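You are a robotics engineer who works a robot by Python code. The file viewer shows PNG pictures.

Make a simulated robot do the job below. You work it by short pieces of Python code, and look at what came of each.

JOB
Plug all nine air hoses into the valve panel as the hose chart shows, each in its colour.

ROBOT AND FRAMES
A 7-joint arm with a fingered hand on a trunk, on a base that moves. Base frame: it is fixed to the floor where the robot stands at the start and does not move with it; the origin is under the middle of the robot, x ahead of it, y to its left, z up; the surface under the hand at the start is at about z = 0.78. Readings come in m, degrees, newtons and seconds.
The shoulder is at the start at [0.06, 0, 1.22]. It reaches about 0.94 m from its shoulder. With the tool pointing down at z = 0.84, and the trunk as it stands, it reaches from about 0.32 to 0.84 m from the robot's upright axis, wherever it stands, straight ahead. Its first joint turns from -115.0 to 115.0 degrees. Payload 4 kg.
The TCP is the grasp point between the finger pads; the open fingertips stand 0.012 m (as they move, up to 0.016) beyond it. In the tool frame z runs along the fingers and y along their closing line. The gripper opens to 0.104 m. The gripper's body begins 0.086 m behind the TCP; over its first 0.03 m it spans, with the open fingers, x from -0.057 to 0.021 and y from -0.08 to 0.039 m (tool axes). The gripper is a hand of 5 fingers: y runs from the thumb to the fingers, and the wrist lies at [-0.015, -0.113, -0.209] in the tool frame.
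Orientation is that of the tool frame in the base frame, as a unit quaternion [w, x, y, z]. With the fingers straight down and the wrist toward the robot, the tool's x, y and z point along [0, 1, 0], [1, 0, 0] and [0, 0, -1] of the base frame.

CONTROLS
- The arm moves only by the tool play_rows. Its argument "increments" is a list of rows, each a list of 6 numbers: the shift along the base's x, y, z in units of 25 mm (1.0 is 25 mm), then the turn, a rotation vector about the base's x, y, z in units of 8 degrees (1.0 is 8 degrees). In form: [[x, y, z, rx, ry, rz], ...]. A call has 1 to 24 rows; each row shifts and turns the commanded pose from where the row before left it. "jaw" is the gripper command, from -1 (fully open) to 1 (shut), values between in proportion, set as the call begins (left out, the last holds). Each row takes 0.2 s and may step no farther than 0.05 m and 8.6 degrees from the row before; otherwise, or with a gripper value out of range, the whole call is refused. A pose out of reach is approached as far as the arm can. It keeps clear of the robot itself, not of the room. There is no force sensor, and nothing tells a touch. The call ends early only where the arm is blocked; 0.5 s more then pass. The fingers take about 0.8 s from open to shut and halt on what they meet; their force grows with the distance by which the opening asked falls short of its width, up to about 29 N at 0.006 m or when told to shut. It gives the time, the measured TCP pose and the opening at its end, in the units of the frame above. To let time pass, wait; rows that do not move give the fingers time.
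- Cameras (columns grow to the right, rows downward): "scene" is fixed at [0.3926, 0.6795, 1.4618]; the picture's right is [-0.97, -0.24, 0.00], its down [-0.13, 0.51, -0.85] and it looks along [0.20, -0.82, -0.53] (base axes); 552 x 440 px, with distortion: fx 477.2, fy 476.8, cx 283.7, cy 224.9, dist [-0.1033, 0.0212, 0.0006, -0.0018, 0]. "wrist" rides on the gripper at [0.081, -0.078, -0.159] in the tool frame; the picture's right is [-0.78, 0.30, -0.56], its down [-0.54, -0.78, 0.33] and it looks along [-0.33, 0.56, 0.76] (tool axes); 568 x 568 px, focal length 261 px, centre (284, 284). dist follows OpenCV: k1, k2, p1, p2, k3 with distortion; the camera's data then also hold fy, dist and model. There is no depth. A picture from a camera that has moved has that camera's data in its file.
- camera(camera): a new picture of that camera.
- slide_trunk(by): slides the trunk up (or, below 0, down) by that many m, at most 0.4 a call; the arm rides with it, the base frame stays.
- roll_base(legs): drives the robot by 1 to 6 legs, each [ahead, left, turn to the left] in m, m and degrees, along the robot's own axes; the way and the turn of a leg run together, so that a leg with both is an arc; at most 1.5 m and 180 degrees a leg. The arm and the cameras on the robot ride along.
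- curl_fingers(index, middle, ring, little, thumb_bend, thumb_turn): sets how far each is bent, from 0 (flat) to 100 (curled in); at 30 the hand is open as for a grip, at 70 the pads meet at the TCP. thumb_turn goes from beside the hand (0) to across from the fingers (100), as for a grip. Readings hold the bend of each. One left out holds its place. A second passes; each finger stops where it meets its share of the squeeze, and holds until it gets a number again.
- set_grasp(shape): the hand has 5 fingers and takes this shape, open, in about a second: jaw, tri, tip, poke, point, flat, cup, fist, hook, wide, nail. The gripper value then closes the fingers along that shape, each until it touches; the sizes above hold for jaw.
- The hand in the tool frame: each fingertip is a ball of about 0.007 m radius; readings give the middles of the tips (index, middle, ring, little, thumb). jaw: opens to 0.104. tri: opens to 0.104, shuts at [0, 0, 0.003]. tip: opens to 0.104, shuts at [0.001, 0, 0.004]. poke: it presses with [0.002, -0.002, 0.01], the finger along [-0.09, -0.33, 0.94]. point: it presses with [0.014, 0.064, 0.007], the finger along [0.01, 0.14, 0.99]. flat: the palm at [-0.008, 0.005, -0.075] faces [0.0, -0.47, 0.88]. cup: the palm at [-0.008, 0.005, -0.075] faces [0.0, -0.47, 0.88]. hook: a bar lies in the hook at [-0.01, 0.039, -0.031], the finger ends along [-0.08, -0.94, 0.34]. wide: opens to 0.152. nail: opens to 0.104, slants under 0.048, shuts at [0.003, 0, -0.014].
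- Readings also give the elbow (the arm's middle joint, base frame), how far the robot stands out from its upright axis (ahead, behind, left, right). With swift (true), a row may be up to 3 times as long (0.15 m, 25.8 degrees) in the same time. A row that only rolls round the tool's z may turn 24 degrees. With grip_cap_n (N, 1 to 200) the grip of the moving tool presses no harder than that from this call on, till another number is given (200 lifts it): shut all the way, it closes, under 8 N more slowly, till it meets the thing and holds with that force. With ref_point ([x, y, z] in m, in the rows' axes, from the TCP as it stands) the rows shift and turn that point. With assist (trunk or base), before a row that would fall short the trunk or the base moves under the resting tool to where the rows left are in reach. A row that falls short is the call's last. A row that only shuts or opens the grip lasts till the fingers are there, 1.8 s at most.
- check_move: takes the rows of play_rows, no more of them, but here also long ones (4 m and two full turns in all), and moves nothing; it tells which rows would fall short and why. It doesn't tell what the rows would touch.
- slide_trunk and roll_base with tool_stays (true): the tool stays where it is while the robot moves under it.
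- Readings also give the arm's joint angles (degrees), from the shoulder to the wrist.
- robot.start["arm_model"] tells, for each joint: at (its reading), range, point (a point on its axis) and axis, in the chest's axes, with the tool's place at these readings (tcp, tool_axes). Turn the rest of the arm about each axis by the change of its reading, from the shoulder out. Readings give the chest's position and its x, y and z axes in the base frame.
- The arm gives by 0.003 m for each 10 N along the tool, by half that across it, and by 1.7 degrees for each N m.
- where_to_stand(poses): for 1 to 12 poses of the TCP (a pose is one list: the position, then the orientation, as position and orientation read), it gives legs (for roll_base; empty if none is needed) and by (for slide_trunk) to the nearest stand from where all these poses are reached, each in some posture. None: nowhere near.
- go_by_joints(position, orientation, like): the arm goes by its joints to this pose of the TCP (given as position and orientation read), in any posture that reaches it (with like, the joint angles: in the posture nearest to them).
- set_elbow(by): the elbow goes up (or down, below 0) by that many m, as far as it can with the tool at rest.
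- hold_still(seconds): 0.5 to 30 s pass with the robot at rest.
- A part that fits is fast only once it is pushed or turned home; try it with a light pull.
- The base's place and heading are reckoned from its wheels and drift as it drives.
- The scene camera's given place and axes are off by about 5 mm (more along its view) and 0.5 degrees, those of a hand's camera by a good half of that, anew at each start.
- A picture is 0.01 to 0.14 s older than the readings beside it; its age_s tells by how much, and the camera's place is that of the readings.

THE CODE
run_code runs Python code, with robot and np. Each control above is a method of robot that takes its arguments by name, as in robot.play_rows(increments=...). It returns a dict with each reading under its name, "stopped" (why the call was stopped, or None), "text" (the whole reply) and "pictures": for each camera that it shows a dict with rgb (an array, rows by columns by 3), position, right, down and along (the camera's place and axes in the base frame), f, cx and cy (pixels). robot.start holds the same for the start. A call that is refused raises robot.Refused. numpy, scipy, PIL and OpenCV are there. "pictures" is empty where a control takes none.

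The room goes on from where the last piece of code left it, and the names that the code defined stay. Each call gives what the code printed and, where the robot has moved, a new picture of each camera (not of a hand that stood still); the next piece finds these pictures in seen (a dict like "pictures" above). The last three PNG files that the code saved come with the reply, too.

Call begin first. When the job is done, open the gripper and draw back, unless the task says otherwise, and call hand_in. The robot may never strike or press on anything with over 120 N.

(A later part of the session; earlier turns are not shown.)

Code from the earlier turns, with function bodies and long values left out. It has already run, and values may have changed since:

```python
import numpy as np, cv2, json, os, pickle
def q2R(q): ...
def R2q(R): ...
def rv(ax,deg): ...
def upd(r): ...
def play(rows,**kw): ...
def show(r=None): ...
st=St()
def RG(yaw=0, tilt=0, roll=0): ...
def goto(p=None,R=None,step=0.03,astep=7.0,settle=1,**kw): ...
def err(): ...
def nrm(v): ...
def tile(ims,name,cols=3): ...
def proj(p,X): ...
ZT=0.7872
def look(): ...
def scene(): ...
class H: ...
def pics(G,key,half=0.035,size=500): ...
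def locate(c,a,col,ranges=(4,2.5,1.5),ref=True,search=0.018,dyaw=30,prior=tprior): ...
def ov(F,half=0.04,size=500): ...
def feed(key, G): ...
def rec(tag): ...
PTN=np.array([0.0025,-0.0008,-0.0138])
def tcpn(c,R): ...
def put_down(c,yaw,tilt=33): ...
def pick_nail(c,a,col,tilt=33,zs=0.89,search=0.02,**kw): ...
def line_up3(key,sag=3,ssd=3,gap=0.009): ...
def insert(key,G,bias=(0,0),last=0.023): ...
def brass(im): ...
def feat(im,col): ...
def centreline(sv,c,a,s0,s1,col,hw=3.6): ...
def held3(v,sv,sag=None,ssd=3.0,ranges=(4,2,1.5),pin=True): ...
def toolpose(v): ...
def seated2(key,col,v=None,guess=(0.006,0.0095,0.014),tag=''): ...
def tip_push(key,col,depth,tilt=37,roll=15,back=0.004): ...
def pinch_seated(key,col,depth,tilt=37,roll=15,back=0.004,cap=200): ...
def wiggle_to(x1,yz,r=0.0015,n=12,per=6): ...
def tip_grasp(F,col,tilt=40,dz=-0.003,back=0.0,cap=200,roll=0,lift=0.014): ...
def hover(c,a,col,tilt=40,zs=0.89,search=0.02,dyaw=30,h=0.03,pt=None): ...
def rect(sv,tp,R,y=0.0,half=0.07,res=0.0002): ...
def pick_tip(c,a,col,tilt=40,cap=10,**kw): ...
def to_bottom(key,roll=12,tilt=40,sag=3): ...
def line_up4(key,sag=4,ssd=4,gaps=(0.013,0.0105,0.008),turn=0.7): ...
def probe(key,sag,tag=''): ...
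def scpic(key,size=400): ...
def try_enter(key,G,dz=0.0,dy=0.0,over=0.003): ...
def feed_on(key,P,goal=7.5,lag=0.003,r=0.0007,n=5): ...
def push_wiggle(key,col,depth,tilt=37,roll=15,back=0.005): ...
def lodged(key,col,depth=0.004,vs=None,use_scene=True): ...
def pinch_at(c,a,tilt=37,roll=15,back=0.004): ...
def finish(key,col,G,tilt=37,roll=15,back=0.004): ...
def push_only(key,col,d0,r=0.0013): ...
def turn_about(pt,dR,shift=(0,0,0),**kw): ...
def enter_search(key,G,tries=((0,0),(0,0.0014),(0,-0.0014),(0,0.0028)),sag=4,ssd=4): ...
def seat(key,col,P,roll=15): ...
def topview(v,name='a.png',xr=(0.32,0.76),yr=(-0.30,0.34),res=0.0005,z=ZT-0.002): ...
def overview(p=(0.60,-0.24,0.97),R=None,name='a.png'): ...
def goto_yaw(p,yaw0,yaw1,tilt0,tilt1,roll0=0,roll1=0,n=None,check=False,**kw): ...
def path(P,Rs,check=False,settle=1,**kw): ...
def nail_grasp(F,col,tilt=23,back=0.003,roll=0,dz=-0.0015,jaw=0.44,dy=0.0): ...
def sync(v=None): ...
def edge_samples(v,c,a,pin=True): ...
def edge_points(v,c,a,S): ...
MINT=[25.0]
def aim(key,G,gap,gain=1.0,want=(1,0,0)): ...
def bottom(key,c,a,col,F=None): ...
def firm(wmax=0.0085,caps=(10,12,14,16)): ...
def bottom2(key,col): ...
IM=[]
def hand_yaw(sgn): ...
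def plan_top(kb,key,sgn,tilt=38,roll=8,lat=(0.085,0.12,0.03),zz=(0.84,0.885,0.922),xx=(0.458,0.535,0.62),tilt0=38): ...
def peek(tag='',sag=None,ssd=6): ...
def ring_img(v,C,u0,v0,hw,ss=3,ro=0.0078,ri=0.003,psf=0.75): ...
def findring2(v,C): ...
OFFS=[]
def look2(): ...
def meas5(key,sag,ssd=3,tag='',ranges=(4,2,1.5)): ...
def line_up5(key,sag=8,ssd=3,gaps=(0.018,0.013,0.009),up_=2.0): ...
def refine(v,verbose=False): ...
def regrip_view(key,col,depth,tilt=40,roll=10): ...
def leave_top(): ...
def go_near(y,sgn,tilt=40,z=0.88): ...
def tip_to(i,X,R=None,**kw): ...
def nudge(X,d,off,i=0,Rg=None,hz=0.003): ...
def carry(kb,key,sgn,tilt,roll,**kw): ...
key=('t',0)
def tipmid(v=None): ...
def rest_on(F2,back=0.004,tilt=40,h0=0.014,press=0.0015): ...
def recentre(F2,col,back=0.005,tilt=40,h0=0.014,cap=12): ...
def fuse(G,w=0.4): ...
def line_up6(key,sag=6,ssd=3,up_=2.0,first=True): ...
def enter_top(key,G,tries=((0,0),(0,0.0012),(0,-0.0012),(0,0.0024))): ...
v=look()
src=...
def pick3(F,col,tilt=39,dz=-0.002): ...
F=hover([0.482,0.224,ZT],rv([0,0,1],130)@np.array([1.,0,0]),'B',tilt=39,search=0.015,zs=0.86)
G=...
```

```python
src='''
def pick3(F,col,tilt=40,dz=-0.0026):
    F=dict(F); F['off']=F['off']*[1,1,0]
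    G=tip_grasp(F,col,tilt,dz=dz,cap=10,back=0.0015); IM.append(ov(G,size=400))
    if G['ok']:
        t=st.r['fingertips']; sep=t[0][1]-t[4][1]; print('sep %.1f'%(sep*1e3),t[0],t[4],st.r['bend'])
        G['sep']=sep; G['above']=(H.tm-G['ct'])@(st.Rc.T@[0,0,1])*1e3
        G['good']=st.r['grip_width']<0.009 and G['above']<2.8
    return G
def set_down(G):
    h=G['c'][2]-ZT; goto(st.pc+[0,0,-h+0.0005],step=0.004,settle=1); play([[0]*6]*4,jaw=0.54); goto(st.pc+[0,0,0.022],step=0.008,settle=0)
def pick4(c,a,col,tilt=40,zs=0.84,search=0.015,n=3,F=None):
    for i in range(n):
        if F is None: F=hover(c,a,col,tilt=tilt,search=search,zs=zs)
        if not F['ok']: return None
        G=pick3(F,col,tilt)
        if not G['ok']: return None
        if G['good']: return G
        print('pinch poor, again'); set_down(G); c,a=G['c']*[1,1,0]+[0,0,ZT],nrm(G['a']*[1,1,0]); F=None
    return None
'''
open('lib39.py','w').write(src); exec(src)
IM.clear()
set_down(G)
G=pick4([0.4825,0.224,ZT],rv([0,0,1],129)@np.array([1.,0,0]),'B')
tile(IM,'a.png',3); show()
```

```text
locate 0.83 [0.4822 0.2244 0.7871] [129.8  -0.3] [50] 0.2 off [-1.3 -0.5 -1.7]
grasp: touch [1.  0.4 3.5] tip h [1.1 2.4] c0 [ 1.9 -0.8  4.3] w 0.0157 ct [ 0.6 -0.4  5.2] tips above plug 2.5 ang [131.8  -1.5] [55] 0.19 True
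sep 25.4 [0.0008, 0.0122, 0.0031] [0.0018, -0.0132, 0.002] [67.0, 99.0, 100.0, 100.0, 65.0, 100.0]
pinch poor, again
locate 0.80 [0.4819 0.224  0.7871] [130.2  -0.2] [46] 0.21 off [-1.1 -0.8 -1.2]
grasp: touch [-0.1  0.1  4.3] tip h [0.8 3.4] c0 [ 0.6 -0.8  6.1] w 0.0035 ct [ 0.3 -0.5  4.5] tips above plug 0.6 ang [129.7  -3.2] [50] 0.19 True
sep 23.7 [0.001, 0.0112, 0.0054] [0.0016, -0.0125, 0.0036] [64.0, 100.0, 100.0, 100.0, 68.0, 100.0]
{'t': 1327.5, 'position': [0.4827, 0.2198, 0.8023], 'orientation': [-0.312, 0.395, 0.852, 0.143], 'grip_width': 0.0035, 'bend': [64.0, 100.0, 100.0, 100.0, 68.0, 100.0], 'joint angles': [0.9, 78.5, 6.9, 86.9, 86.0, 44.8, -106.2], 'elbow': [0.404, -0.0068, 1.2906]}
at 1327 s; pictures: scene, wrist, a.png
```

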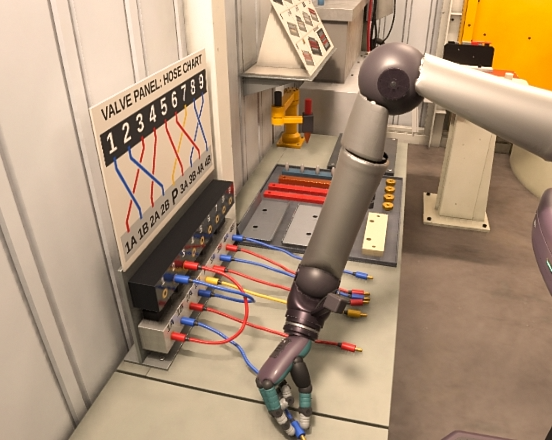

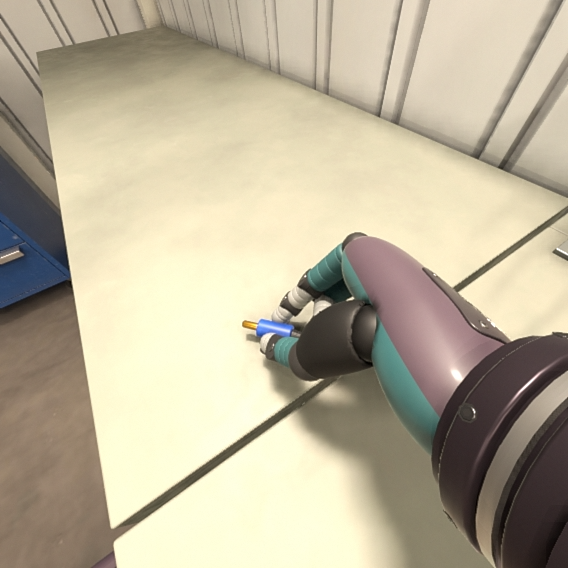

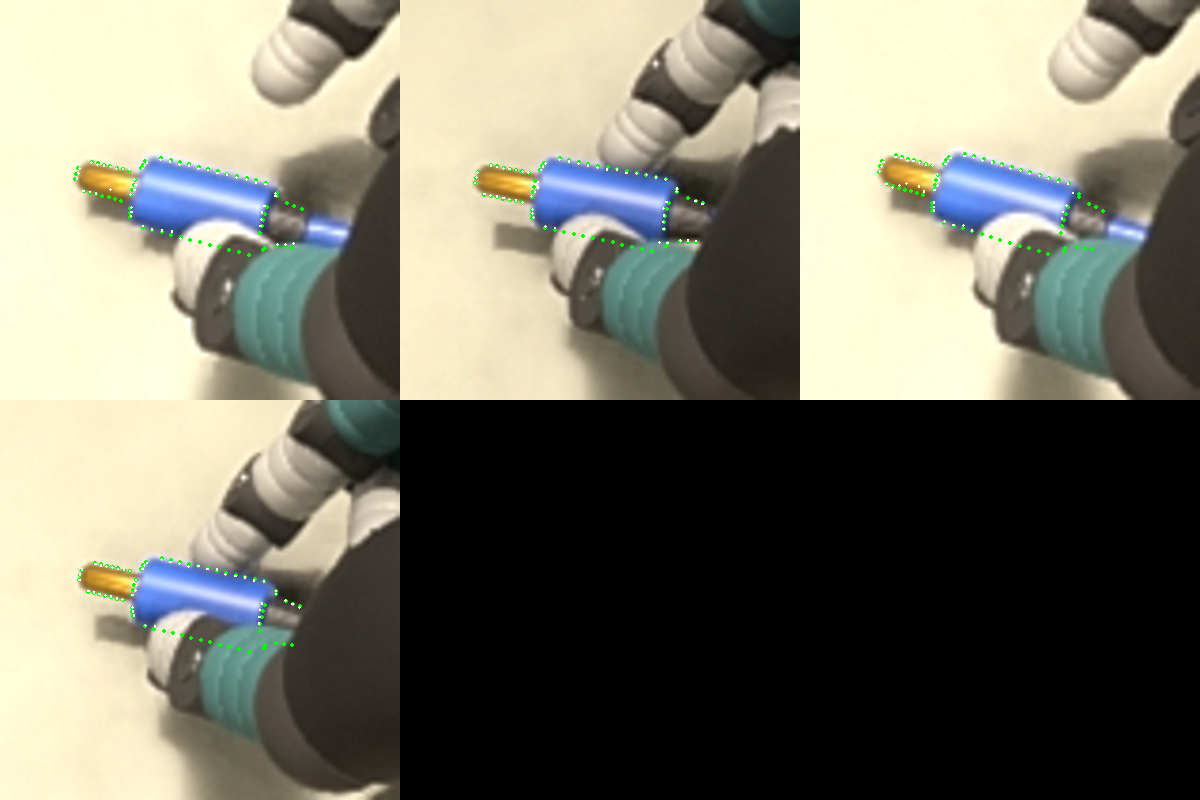

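```python
src='''
def upd(r):
    t=np.array(r['fingertips']); r['w_raw']=r['grip_width']; r['grip_width']=round(max(r['grip_width'],float(np.linalg.norm(t[0]-t[4]))-0.0175),4)
    st.r=r; st.p=np.array(r['position']); st.R=q2R(r['orientation']); return r
'''
open('lib40.py','w').write(src); exec(src)
IM.clear()
G=carry(1,key,1,40,4,zz=(0.84,0.89,0.93),xx=(0.52,0.575,0.632),lat=(0.135,0.11,0.028))
tile(IM,'a.png',3); show()
```

```text
q12 ct [ 0.4 -0.2  4.8] at [0.781  0.0409 0.6232] ang [94.6  1.6] sag 1.4 [47] 0.2 w 0.0062 q [4.3, 70.8, 12.2, 104.0, 135.5, 40.2, -130.9]
q23 ct [ 0.3 -0.   6.1] at [0.8436 0.0397 0.5355] ang [72.2  7.7] sag 7.6 [46] 0.2 w 0.0052 q [-30.3, 66.8, -19.1, 109.5, 163.6, 50.5, -102.4]
q34 ct [0.1 0.  6.1] at [0.8622 0.0628 0.5026] ang [70.   9.8] sag 9.8 [43] 0.19 w 0.0051 q [-42.7, 72.2, -32.4, 109.5, 164.0, 53.4, -86.7]
q44 ct [0.  0.  6.4] at [0.8657 0.0639 0.4965] ang [69.9 10.1] sag 10.2 [42] 0.19 w 0.0051 q [-43.5, 72.6, -33.4, 109.6, 163.8, 53.7, -85.6]
{'t': 1335.4, 'position': [0.5576, 0.1876, 0.8768], 'orientation': [-0.205, 0.752, 0.563, 0.273], 'grip_width': 0.0051, 'bend': [64.0, 99.0, 100.0, 100.0, 69.0, 100.0], 'joint angles': [-43.5, 72.6, -33.4, 109.6, 163.8, 53.7, -85.6], 'elbow': [0.3007, 0.2289, 1.3243]}
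at 1335 s; pictures: scene, wrist, a.png
```

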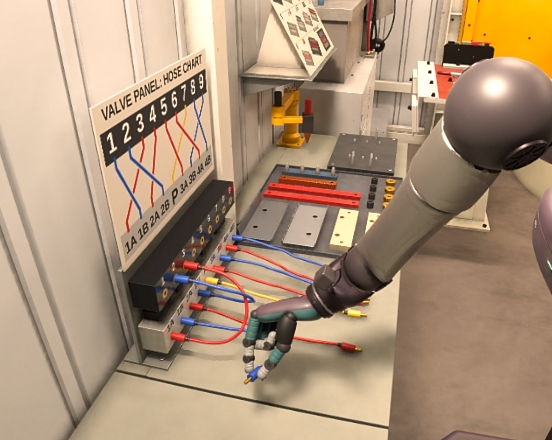

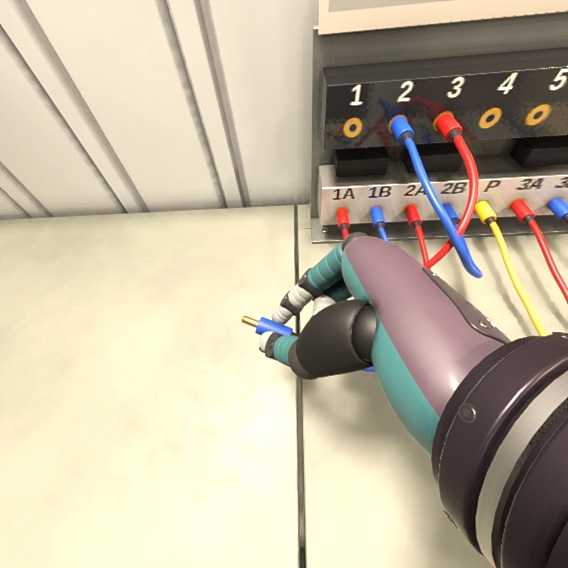

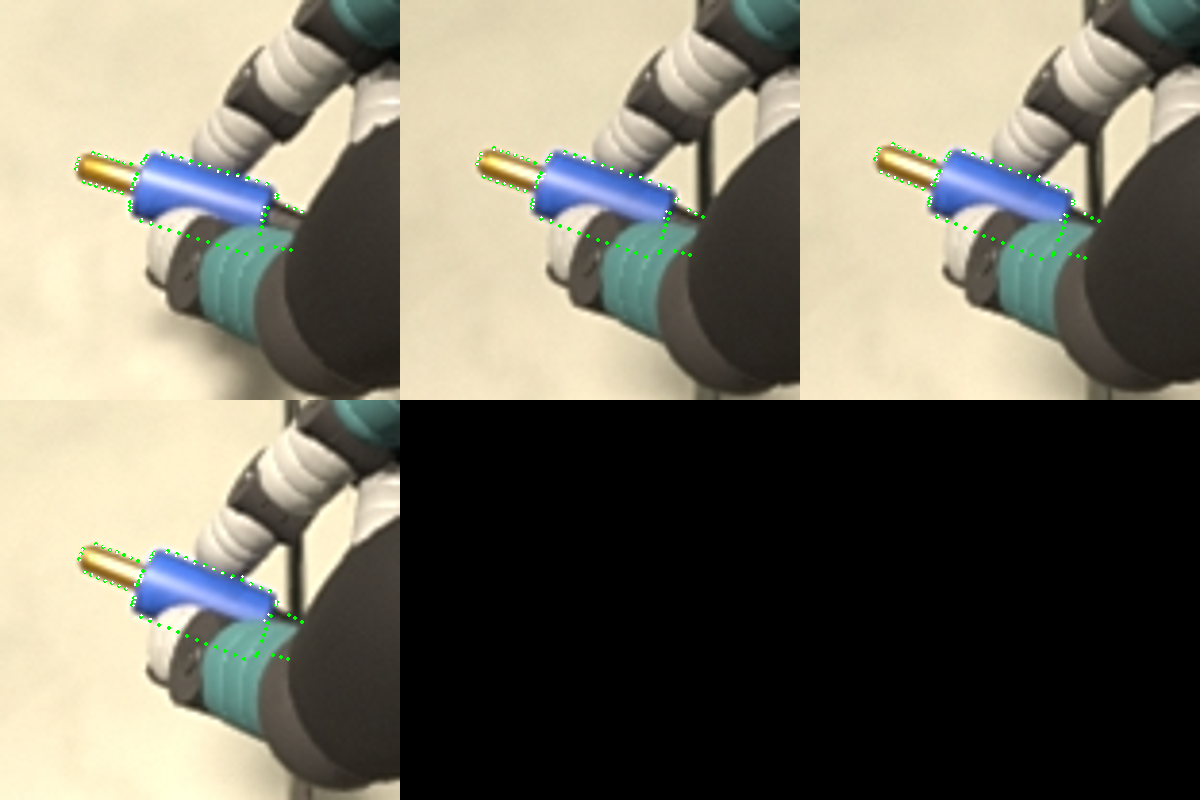

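```python
print(st.r['text'][:900])
v=look(); st.pc=v['tp'].copy(); st.Rc=v['tR'].copy(); print(hand_yaw(1))
r=play([[0]*6]*2); print(err(),r['joint angles'])
```

```text
t: 1335.4
position: [0.5576, 0.1876, 0.8768]
orientation: [-0.205, 0.752, 0.563, 0.273]
grip_width: 0.0033
shape: tip
bend: [64.0, 99.0, 100.0, 100.0, 69.0, 100.0]
fingertips: [[0.001, 0.0112, 0.0054], [-0.0084, -0.0029, -0.0551], [-0.0243, -0.0051, -0.0639], [-0.0374, -0.0063, -0.0685], [0.0024, -0.0113, 0.004]]
joint angles: [-43.5, 72.6, -33.4, 109.6, 163.8, 53.7, -85.6]
elbow: [0.3007, 0.2289, 1.3243]
out of reach, approached as far as the arm can: row 1 (row 1: joint 5 at its end (1 is at the shoulder); short by 0.005 m and 3.0 degrees)
joints allow a turn about the tool's z of: [240.0, -130.0]
trunk travel left (down, up): [-0.801, 0.189]
robot x, y, heading: [-0.0007, -0.0005, 0.1]
stands out: [0.589, 0.276, 0.314, 0.276]
chest position: [0.0013, 0.002, 1.2191]
chest axes: [[1.0, 0.0, -0.0016], [0.0, 1.0, -0.0015], [0.0016, 0.0015, 1.0]]
73.64842046305124
(array([ 0. , -0.2, -0.1]), array([-0.04,  0.05,  0.01])) [-43.5, 72.6, -33.4, 109.6, 163.8, 53.7, -85.6]
at 1336 s; pictures: scene, wrist
```

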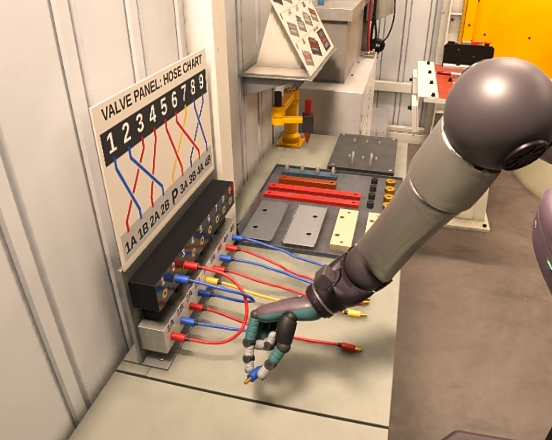

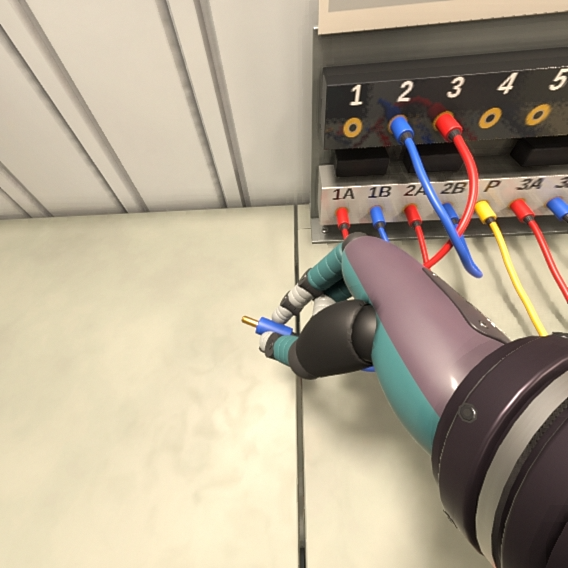

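```python
src='''
def play(rows,**kw):
    r=None
    for i in range(0,len(rows),24):
        r=upd(robot.play_rows(increments=rows[i:i+24],**kw))
        if 'out of reach' in r['text'] and not r['stopped']:
            r['stopped']=[l for l in r['text'].split('\\n') if 'out of reach' in l][0]
        if r['stopped']: print('STOPPED',r['stopped']); break
    return r
'''
open('lib41.py','w').write(src); exec(src)
IM.clear()
goto_yaw([0.523,0.205,0.843],hand_yaw(1),97,40,40,n=8,settle=0)
goto_yaw([0.486,0.217,0.806],97,130,40,40,n=8,settle=2); G=peek('back')
if G['ok']:
    set_down(G)
    goto(st.pc+[0,0,0.08],step=0.015,settle=1)
    Rg=RG(130,40); p=[0.49,0.21,0.90]
    r=upd(robot.go_by_joints(position=p,orientation=R2q(Rg),like=[40,88,48,95,0,18,-55])); show(); st.pc=np.array(p); st.Rc=Rg; print(err())
tile(IM,'a.png',3)
```

```text
back ct [-0.7  0.3  6.9] at [0.8475 0.0091 0.5306] ang [129.1   8. ] sag 7.9 [43] 0.21 w 0.0049 q [-36.3, 88.8, -41.1, 88.4, 124.0, 82.8, -95.0]
{'t': 1350.4, 'position': [0.491, 0.2093, 0.9011], 'orientation': [-0.309, 0.399, 0.851, 0.145], 'grip_width': 0.0254, 'bend': [61.0, 93.0, 95.0, 96.0, 61.0, 100.0], 'joint angles': [35.3, 80.6, 51.4, 96.7, 2.9, 19.2, -47.4], 'elbow': [0.3405, -0.2017, 1.2734]}
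(array([ 1. , -0.7,  1.1]), array([-0.06, -0.06, -0.24]))
at 1350 s; pictures: scene, wrist, a.png
```

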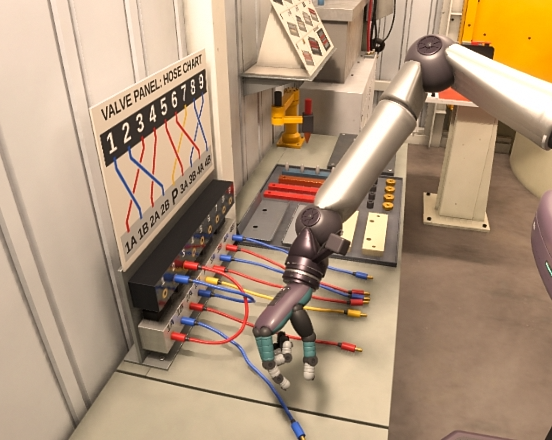

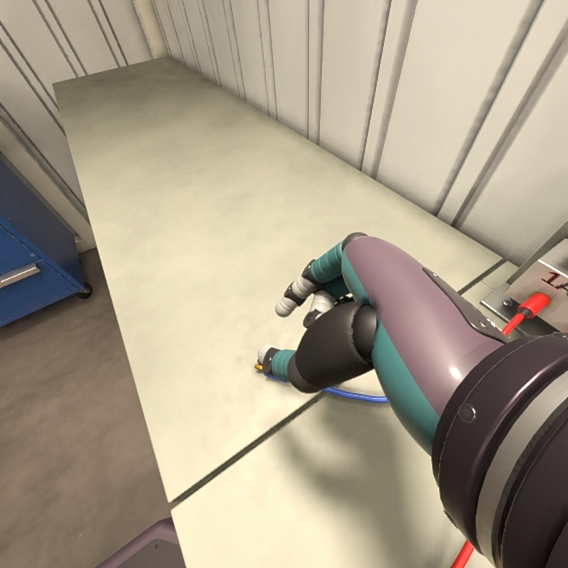

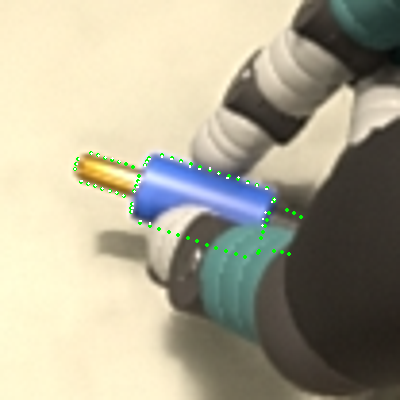

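```python
IM.clear()
G=pick4([0.4825,0.222,ZT],rv([0,0,1],129)@np.array([1.,0,0]),'B',zs=0.86)
if G is not None:
    G=carry(1,key,1,40,4,zz=(0.84,0.89,0.93),xx=(0.52,0.575,0.632),lat=(0.135,0.11,0.028))
tile(IM,'a.png',4); show()
```

```text
locate 0.67 [0.483  0.2195 0.7872] [128.1  -0.1] [45] 0.26 off [-0.2  0.7 -0.4]
grasp: touch [0.3 1.3 4.6] tip h [3.  3.2] c0 [ 1.1 -0.8  6.6] w 0.0104 ct [ 0.9 -1.8  6.2] tips above plug 2.4 ang [130.6  -0.6] [54] 0.2 True
sep 24.5 [0.0012, 0.0104, 0.0038] [0.0015, -0.0141, 0.0031] [67.0, 99.0, 100.0, 100.0, 64.0, 100.0]
pinch poor, again
locate 0.81 [0.482  0.2204 0.7872] [129.5  -0.2] [48] 0.2 off [0.6 0.3 0.9]
grasp: touch [2.1 0.  4.1] tip h [1.1 4.4] c0 [ 1.8 -0.8  7. ] w 0.0056 ct [ 0.7 -0.6  6.2] tips above plug 1.8 ang [130.9  -1.2] [48] 0.21 True
sep 23.0 [0.0005, 0.0108, 0.0047] [0.0011, -0.0122, 0.0032] [65.0, 99.0, 100.0, 100.0, 68.0, 100.0]
q12 ct [ 1.1 -0.1  7.7] at [0.7826 0.0671 0.619 ] ang [92.8  1.4] sag 1.7 [47] 0.19 w 0.0051 q [42.0, 95.2, 55.2, 105.1, 8.8, -19.4, -47.8]
q23 ct [ 0.8 -0.4  7.4] at [0.8244 0.0304 0.5653] ang [60.8  5.2] sag 5.6 [45] 0.18 w 0.0059 q [39.8, 99.9, 65.6, 110.7, 14.6, -58.0, -36.4]
q34 ct [ 0.1 -0.4  7.3] at [ 0.8171 -0.018   0.5762] ang [28.9  4.8] sag 4.8 [48] 0.21 w 0.0051 q [29.3, 102.4, 77.7, 101.6, 24.3, -88.5, -23.7]
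q44 ct [ 1.  -0.6  7.5] at [0.8356 0.0248 0.5488] ang [-2.6  7. ] sag 6.7 [44] 0.27 w 0.0055 q [16.6, 105.0, 87.2, 80.4, 29.3, -103.5, -12.7]
{'t': 1383.1, 'position': [0.6808, 0.1158, 0.9388], 'orientation': [-0.03, 0.938, -0.017, 0.345], 'grip_width': 0.0055, 'bend': [65.0, 99.0, 100.0, 100.0, 67.0, 100.0], 'joint angles': [16.6, 105.0, 87.2, 80.4, 29.3, -103.5, -12.7], 'elbow': [0.3855, -0.0957, 1.1284]}
at 1383 s; pictures: scene, wrist, a.png
```

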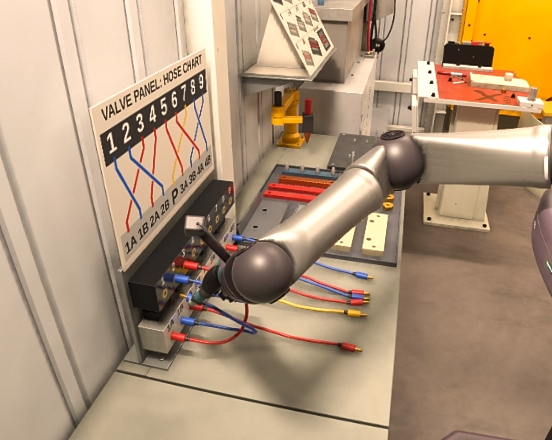

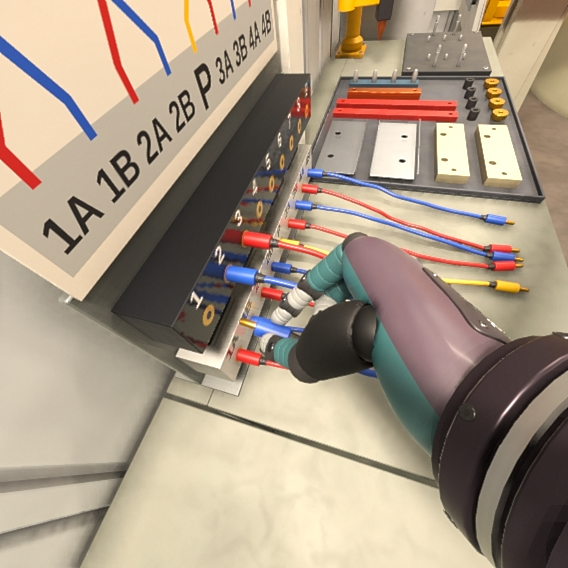

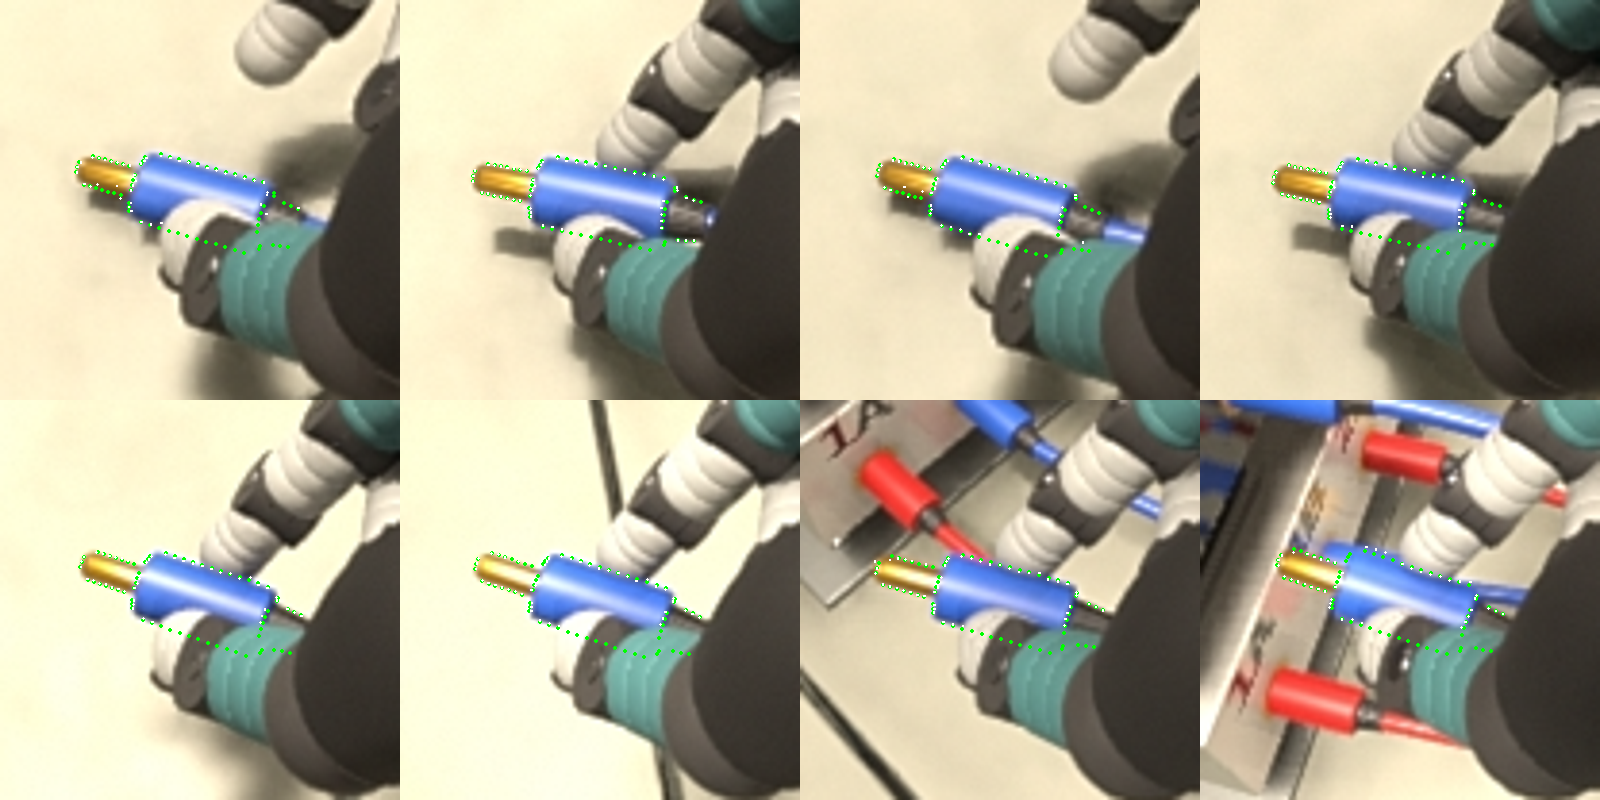

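```python
IM.clear()
turn_about(H.ct,rv([1,0,0],10),step=0.003,astep=2.5,settle=2)
G=line_up6(key,sag=6)
P=enter_top(key,G)
if P is not None:
    H.ins[2]+=0.0003; P=feed_on(key,P,goal=6.0); IM.append(scpic(key))
tile(IM,'a.png',3)
```

```text
A tip-port [-27.1  -1.6   2.9] ang [-4.1  8.2] sag 8.3 [48] rms 0.22 rings 6 ct [ 0.8 -0.8  7.4] off [ 0.4  0.  -0.2] scene [0.1, 0.9] w 0.0055 tilt 41
B tip-port [-20.6  -0.3   0.4] ang [-1.5  3.5] sag 8.0 [46] rms 0.17 rings 6 ct [ 0.9 -0.8  7.3] off [-0.3 -0.2  0.2] scene [0.5, 1.0] w 0.0055 tilt 36
B tip-port [-14.8  -0.9   2.7] ang [-0.2  2.1] sag 7.6 [1] rms 9.00 rings 6 ct [ 2.6 -1.   4.6] off [ 0.  -0.6 -0.1] scene [None, None] w 0.0 tilt 34
at 1388 s; pictures: scene, wrist, a.png
```

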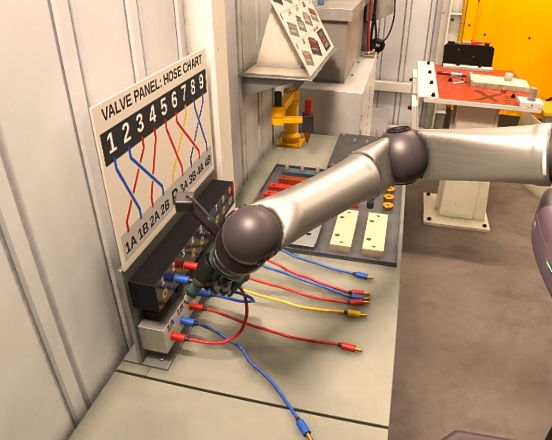

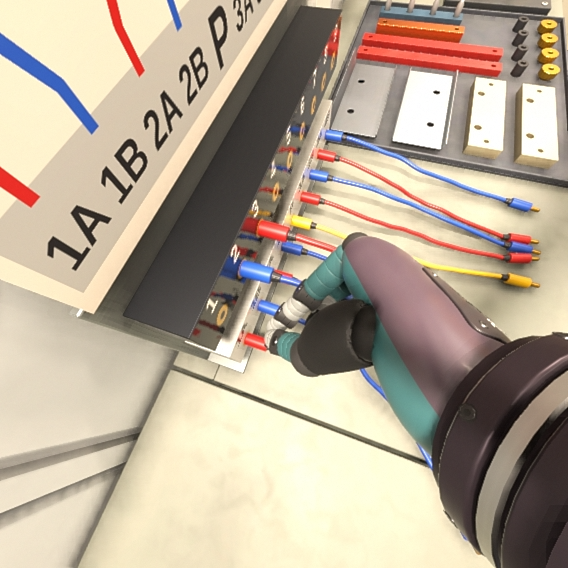

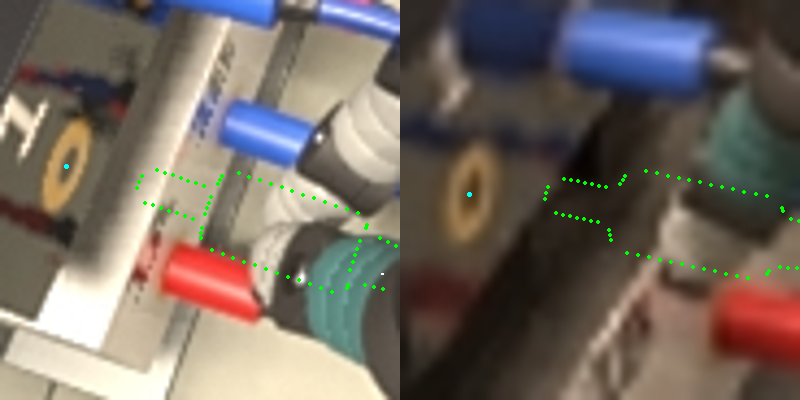

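```python
IM.clear()
goto(st.pc+[-0.02,0,0.01],step=0.006,settle=0); play([[0]*6]*2,jaw=0.54)
leave_top()
goto_yaw([0.52,0.17,0.96],0,90,32,30,settle=0)
Rg=RG(130,23); p=[0.49,0.21,0.89]
r=upd(robot.go_by_joints(position=p,orientation=R2q(Rg),like=[40,88,48,95,0,18,-55])); show(); st.pc=np.array(p); st.Rc=Rg
upd(robot.set_grasp(shape='nail')); play([[0]*6]*3,jaw=0.44)
sv=scene(); v=look(); topview(v,'b.png',xr=(0.40,0.66),yr=(0.05,0.37)); print(st.r['fingertips'])
```

```text
{'t': 1398.7, 'position': [0.4896, 0.2096, 0.89], 'orientation': [-0.182, 0.415, 0.887, 0.084], 'grip_width': 0.0241, 'bend': [61.0, 93.0, 95.0, 96.0, 61.0, 100.0], 'joint angles': [26.7, 70.9, 44.4, 103.9, 10.5, 2.8, -55.0], 'elbow': [0.3545, -0.1496, 1.3353]}
[[0.0026, 0.0208, -0.0138], [-0.0087, -0.0039, -0.0466], [-0.0256, -0.0066, -0.055], [-0.0357, -0.0084, -0.0621], [0.0023, -0.0221, -0.0147]]
at 1402 s; pictures: scene, wrist, b.png
```

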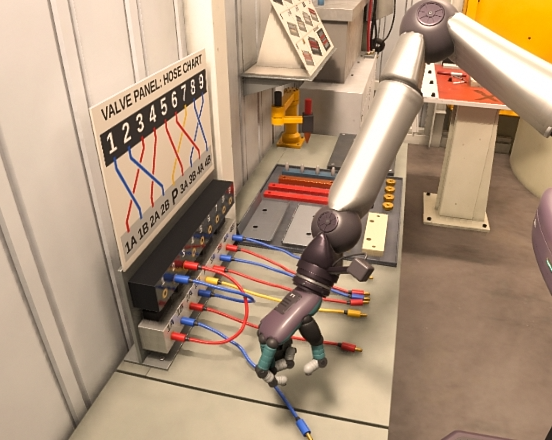

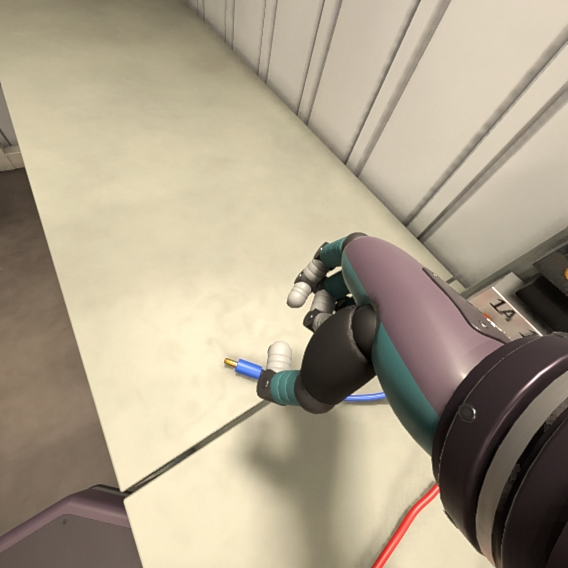

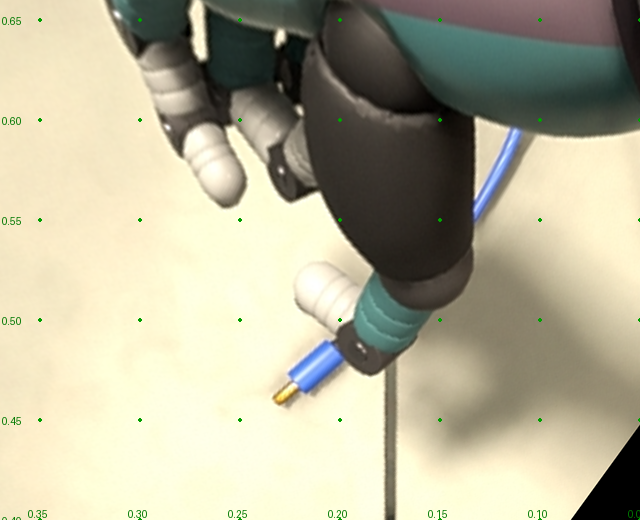

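```python
IM.clear()
c=np.array([0.477,0.213,ZT]); a=rv([0,0,1],132)@np.array([1.,0,0]); Rg=RG(132,23)
goto(c-0.016*a+[0,0,0.028]-Rg@PTN,Rg,step=0.015,settle=3,jaw=0.44)
F=locate(c,a,'B',search=0.015); IM.append(ov(F,size=400))
if F['ok']:
    F['off']=F['off']*[1,1,0]
    G=nail_grasp(F,'B',23,back=0.004)
    print(st.r['fingertips'],st.r['w_raw'])
tile(IM,'a.png',3)
```

```text
locate 0.95 [0.4761 0.2127 0.7872] [130.5   0.1] [59] 0.22 off [0.1 0.3 0.6]
grasp: touch [-0.7 -0.4  1.8] w 0.005 ct [  5.9  -2.7 -11.9] ang [131.4   0.6] [54] 0.21 tips [  3.4   7.9 -12.3] [  2.9 -13.2 -15.2] True
[[0.0034, 0.0079, -0.0123], [-0.0088, -0.0019, -0.0597], [-0.025, -0.0031, -0.0655], [-0.0366, -0.0047, -0.071], [0.0029, -0.0132, -0.0152]] 0.005
at 1411 s; pictures: scene, wrist, a.png
```

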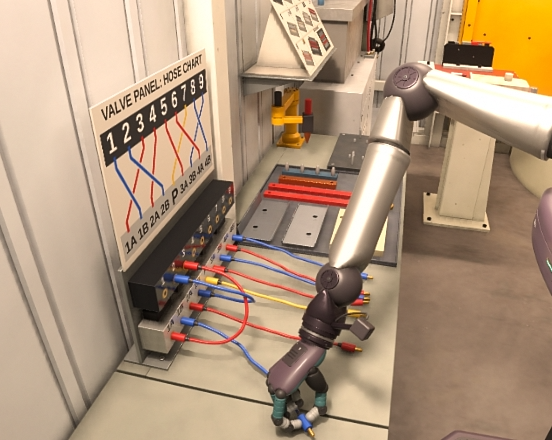

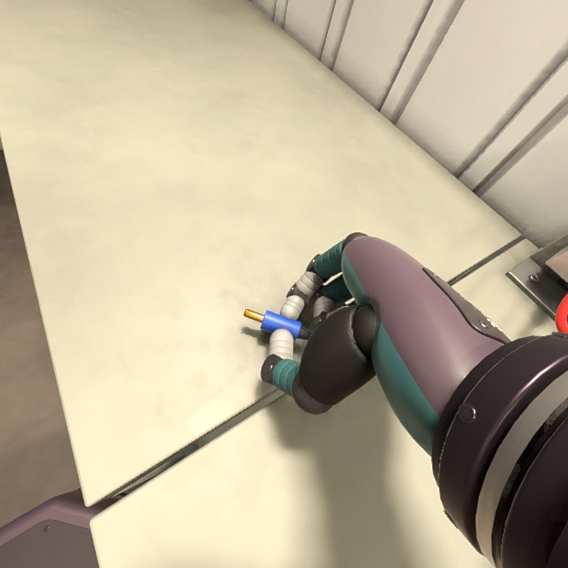

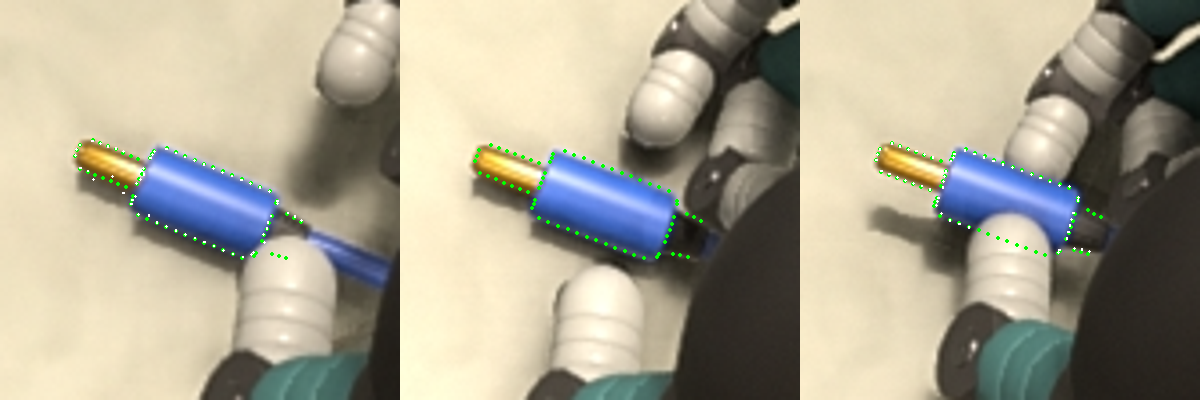

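```python
IM.clear()
Ps,Rs=plan_top(1,key,1,tilt=25,tilt0=23,roll=0,zz=(0.83,0.885,0.93),xx=(0.52,0.575,0.632),lat=(0.135,0.11,0.028))
for a_,b_ in ((0,8),(8,16),(16,23)):
    r=path(Ps[a_:b_],Rs[a_:b_],settle=2); G=peek('q%d'%b_); print(st.r['fingertips'][0],st.r['fingertips'][4])
    if r['stopped'] or not G['ok']: break
tile(IM,'a.png',3)
```

```text
q8 ct [  5.8  -2.6 -11.6] at [ 0.9242 -0.0105  0.3818] ang [110.3   0.5] sag 0.6 [53] 0.2 w 0.0048 q [27.9, 86.6, 45.7, 102.4, 12.3, -20.5, -53.7]
[0.0035, 0.0081, -0.0129] [0.0029, -0.0132, -0.0152]
q16 ct [  5.4  -2.6 -11.7] at [ 0.9211 -0.0294  0.3883] ang [86.6  0.3] sag 0.1 [57] 0.18 w 0.0052 q [25.8, 84.2, 50.8, 106.2, 24.9, -42.0, -43.6]
[0.0035, 0.0081, -0.0129] [0.0029, -0.0132, -0.0152]
q23 ct [  5.5  -2.7 -11.9] at [ 0.9247 -0.0304  0.3795] ang [64.8  0.6] sag 0.7 [57] 0.19 w 0.0052 q [22.7, 82.2, 55.6, 104.7, 37.5, -58.4, -35.6]
[0.0035, 0.0081, -0.0129] [0.0029, -0.0132, -0.0152]
at 1417 s; pictures: scene, wrist, a.png
```

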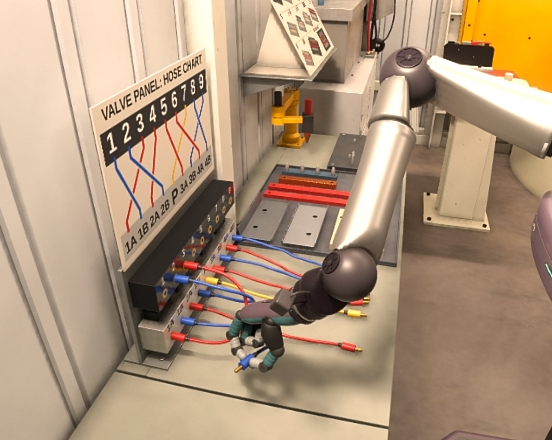

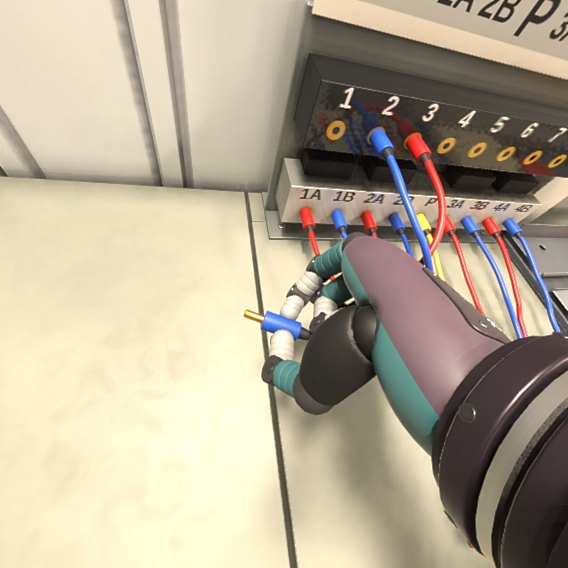

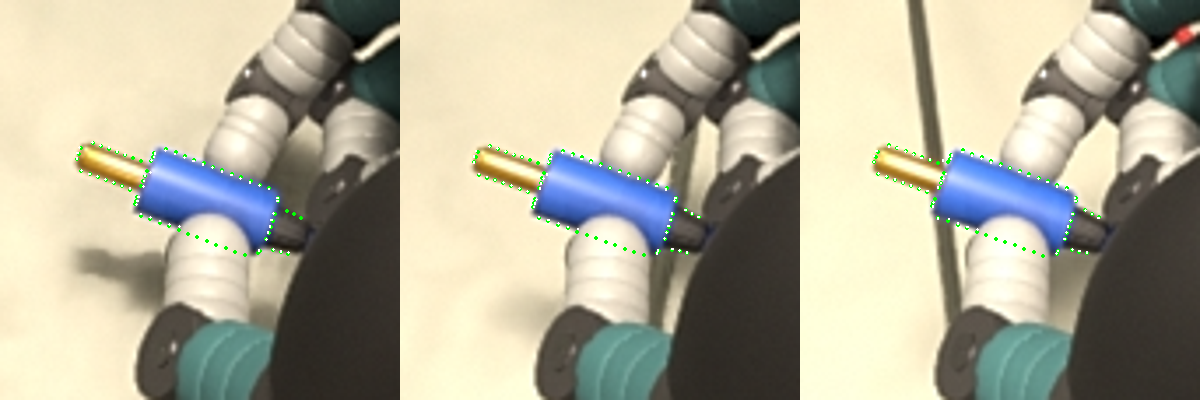

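```python
IM.clear()
for a_,b_ in ((23,34),(34,44)):
    r=path(Ps[a_:b_],Rs[a_:b_],settle=2); G=peek('q%d'%b_); print(st.r['fingertips'][0],st.r['fingertips'][4])
    if r['stopped'] or not G['ok']: break
tile(IM,'a.png',3)
```

```text
q34 ct [  5.5  -3.2 -12.5] at [ 0.9172 -0.043   0.3962] ang [30.6 -0.7] sag -0.4 [57] 0.19 w 0.0053 q [16.4, 82.1, 62.2, 91.1, 56.5, -79.6, -25.4]
[0.0035, 0.0081, -0.0129] [0.0021, -0.0146, -0.0144]
q44 ct [  5.6  -3.2 -12.4] at [ 0.9202 -0.0502  0.3883] ang [ 2.7 -0.3] sag 0.1 [58] 0.2 w 0.0053 q [7.4, 86.6, 65.1, 67.1, 67.4, -92.3, -19.4]
[0.0035, 0.0081, -0.0129] [0.0021, -0.0146, -0.0144]
at 1423 s; pictures: scene, wrist, a.png
```

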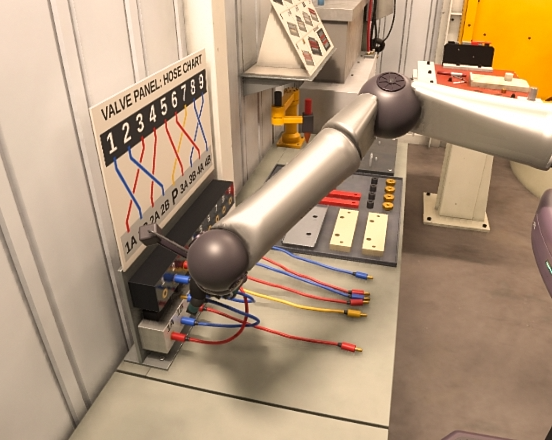

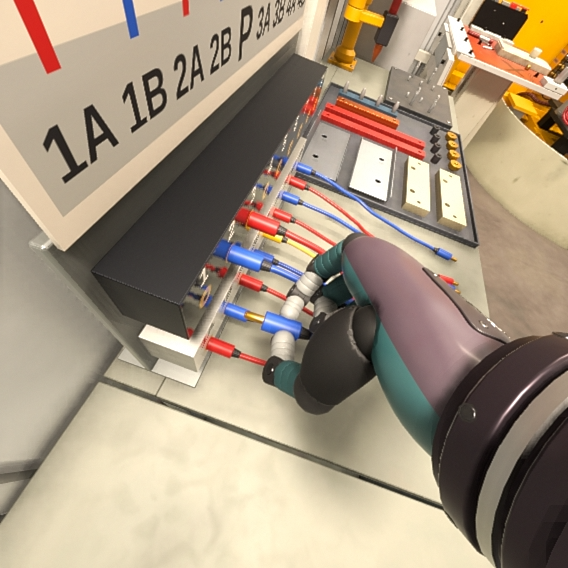

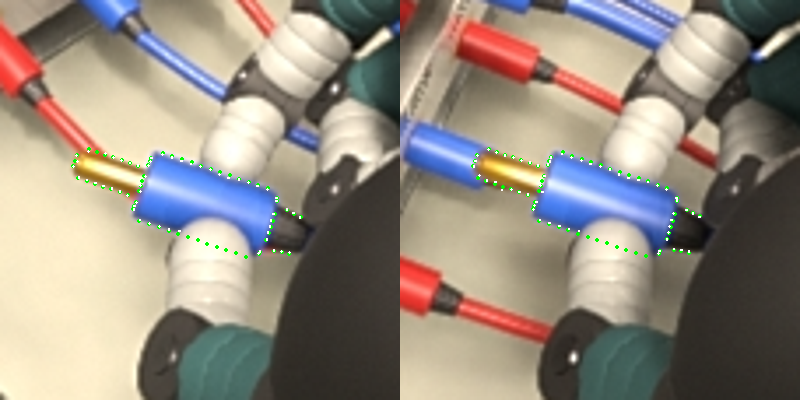

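```python
src='''
def line_up7(key,gaps=(0.046,0.040,0.034),last=0.007):
    H.tms=[]; OFFS.clear(); G=meas5(key,0,2,tag='A',ranges=(6,4,2,1.5))
    if not G['ok']: IM.extend(pics(G,key,size=400)); return None
    aim(key,G,gaps[0]+0.005,1.0,rv([0,1,0],-0.7)@np.array([1.,0,0])); D=[]; OFFS.clear(); sag=G['sag']
    for i,g in enumerate(gaps):
        goto(st.pc+[(gaps[i-1] if i else g+0.005)-g,0,0],step=0.003,settle=3); G=meas5(key,sag,2,tag='far'); 
        if not G['ok']: IM.extend(pics(G,key,size=400)); return None
        D.append(G['d']-st.pc*1e3)
    d=np.mean(D,0)+st.pc*1e3; goto(st.pc+[-d[0]*1e-3-0.016,-d[1]*1e-3,-d[2]*1e-3],step=0.005,settle=3); D2=[]
    for i in range(3):
        if i: goto(st.pc+[(0.016-last)/2,0,0],step=0.003,settle=3)
        G=meas5(key,sag,2,tag='near'); D2.append(fuse(G)-st.pc*1e3)
        if not G['ok']: IM.extend(pics(G,key,size=400)); return None
    IM.extend(pics(G,key,size=400)); G['d']=0.5*np.mean(D,0)+0.5*np.mean(D2,0)+st.pc*1e3
    print('  far',(np.mean(D,0)+st.pc*1e3).round(1),'near',(np.mean(D2,0)+st.pc*1e3).round(1)); return G
'''
open('lib42.py','w').write(src); exec(src)
IM.clear(); MINT[0]=19
G=line_up7(key)
if G is not None and abs(G['d'][1])<1.5 and abs(G['d'][2])<1.8:
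    P=try_enter(key,G,over=0.003)
tile(IM,'a.png',2)
```

```text
A tip-port [-29.3   2.    0.9] ang [ 2.6 -0.3] sag 0.1 [57] rms 0.20 rings 5 ct [  5.5  -3.1 -12.4] off [-0.8  0.3  0.8] scene [-0.0, 0.5] w 0.0053 tilt 23
far tip-port [-45.2   0.3   1.3] ang [0.6 2.7] sag 1.8 [58] rms 0.17 rings 6 ct [  5.6  -3.4 -12.5] off [0.1 0.2 1. ] scene [-0.6, 0.6] w 0.0057 tilt 24
far tip-port [-39.5   0.5   0.6] ang [0.6 2.8] sag 1.9 [56] rms 0.20 rings 6 ct [  5.4  -3.3 -12.3] off [-0.1  0.5  0.5] scene [-0.4, 0.7] w 0.0057 tilt 24
far tip-port [-33.4   0.    1.4] ang [0.6 2.9] sag 2.0 [58] rms 0.21 rings 5 ct [  5.5  -3.3 -12.4] off [-0.1  0.   1.1] scene [-0.2, 0.9] w 0.0057 tilt 24
near tip-port [-16.4  -0.5  -0.9] ang [-0.1  1.8] sag 0.9 [58] rms 0.20 rings 0 ct [  5.3  -3.2 -12.4] off [-0.3  0.2  0.6] scene [1.1, -0.2] w 0.0057 tilt 24
near tip-port [-11.8   2.3  -2.8] ang [ 6.  -2.5] sag -3.4 [57] rms 0.25 rings 0 ct [  5.9  -3.3 -12.1] off [-0.7  0.1  0.6] scene [None, 1.6] w 0.005 tilt 24
near tip-port [-6.4  0.9 -3.4] ang [ 3.8 -0.2] sag -1.0 [31] rms 0.31 rings 0 ct [  5.9  -3.1 -10.2] off [-0.6 -0.   0.8] scene [None, 1.9] w 0.0046 tilt 24
  far [-7.  0.  0.] near [-7.   1.1 -2.1]
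  feed enter [-0.8 -6.7 -2.1] ang [-12.7   0.1] [29] rings 0 ct [  4.7  -2.7 -11.6] off [-2.8  0.7  0.1] w 0.0052
at 1436 s; pictures: scene, wrist, a.png
```

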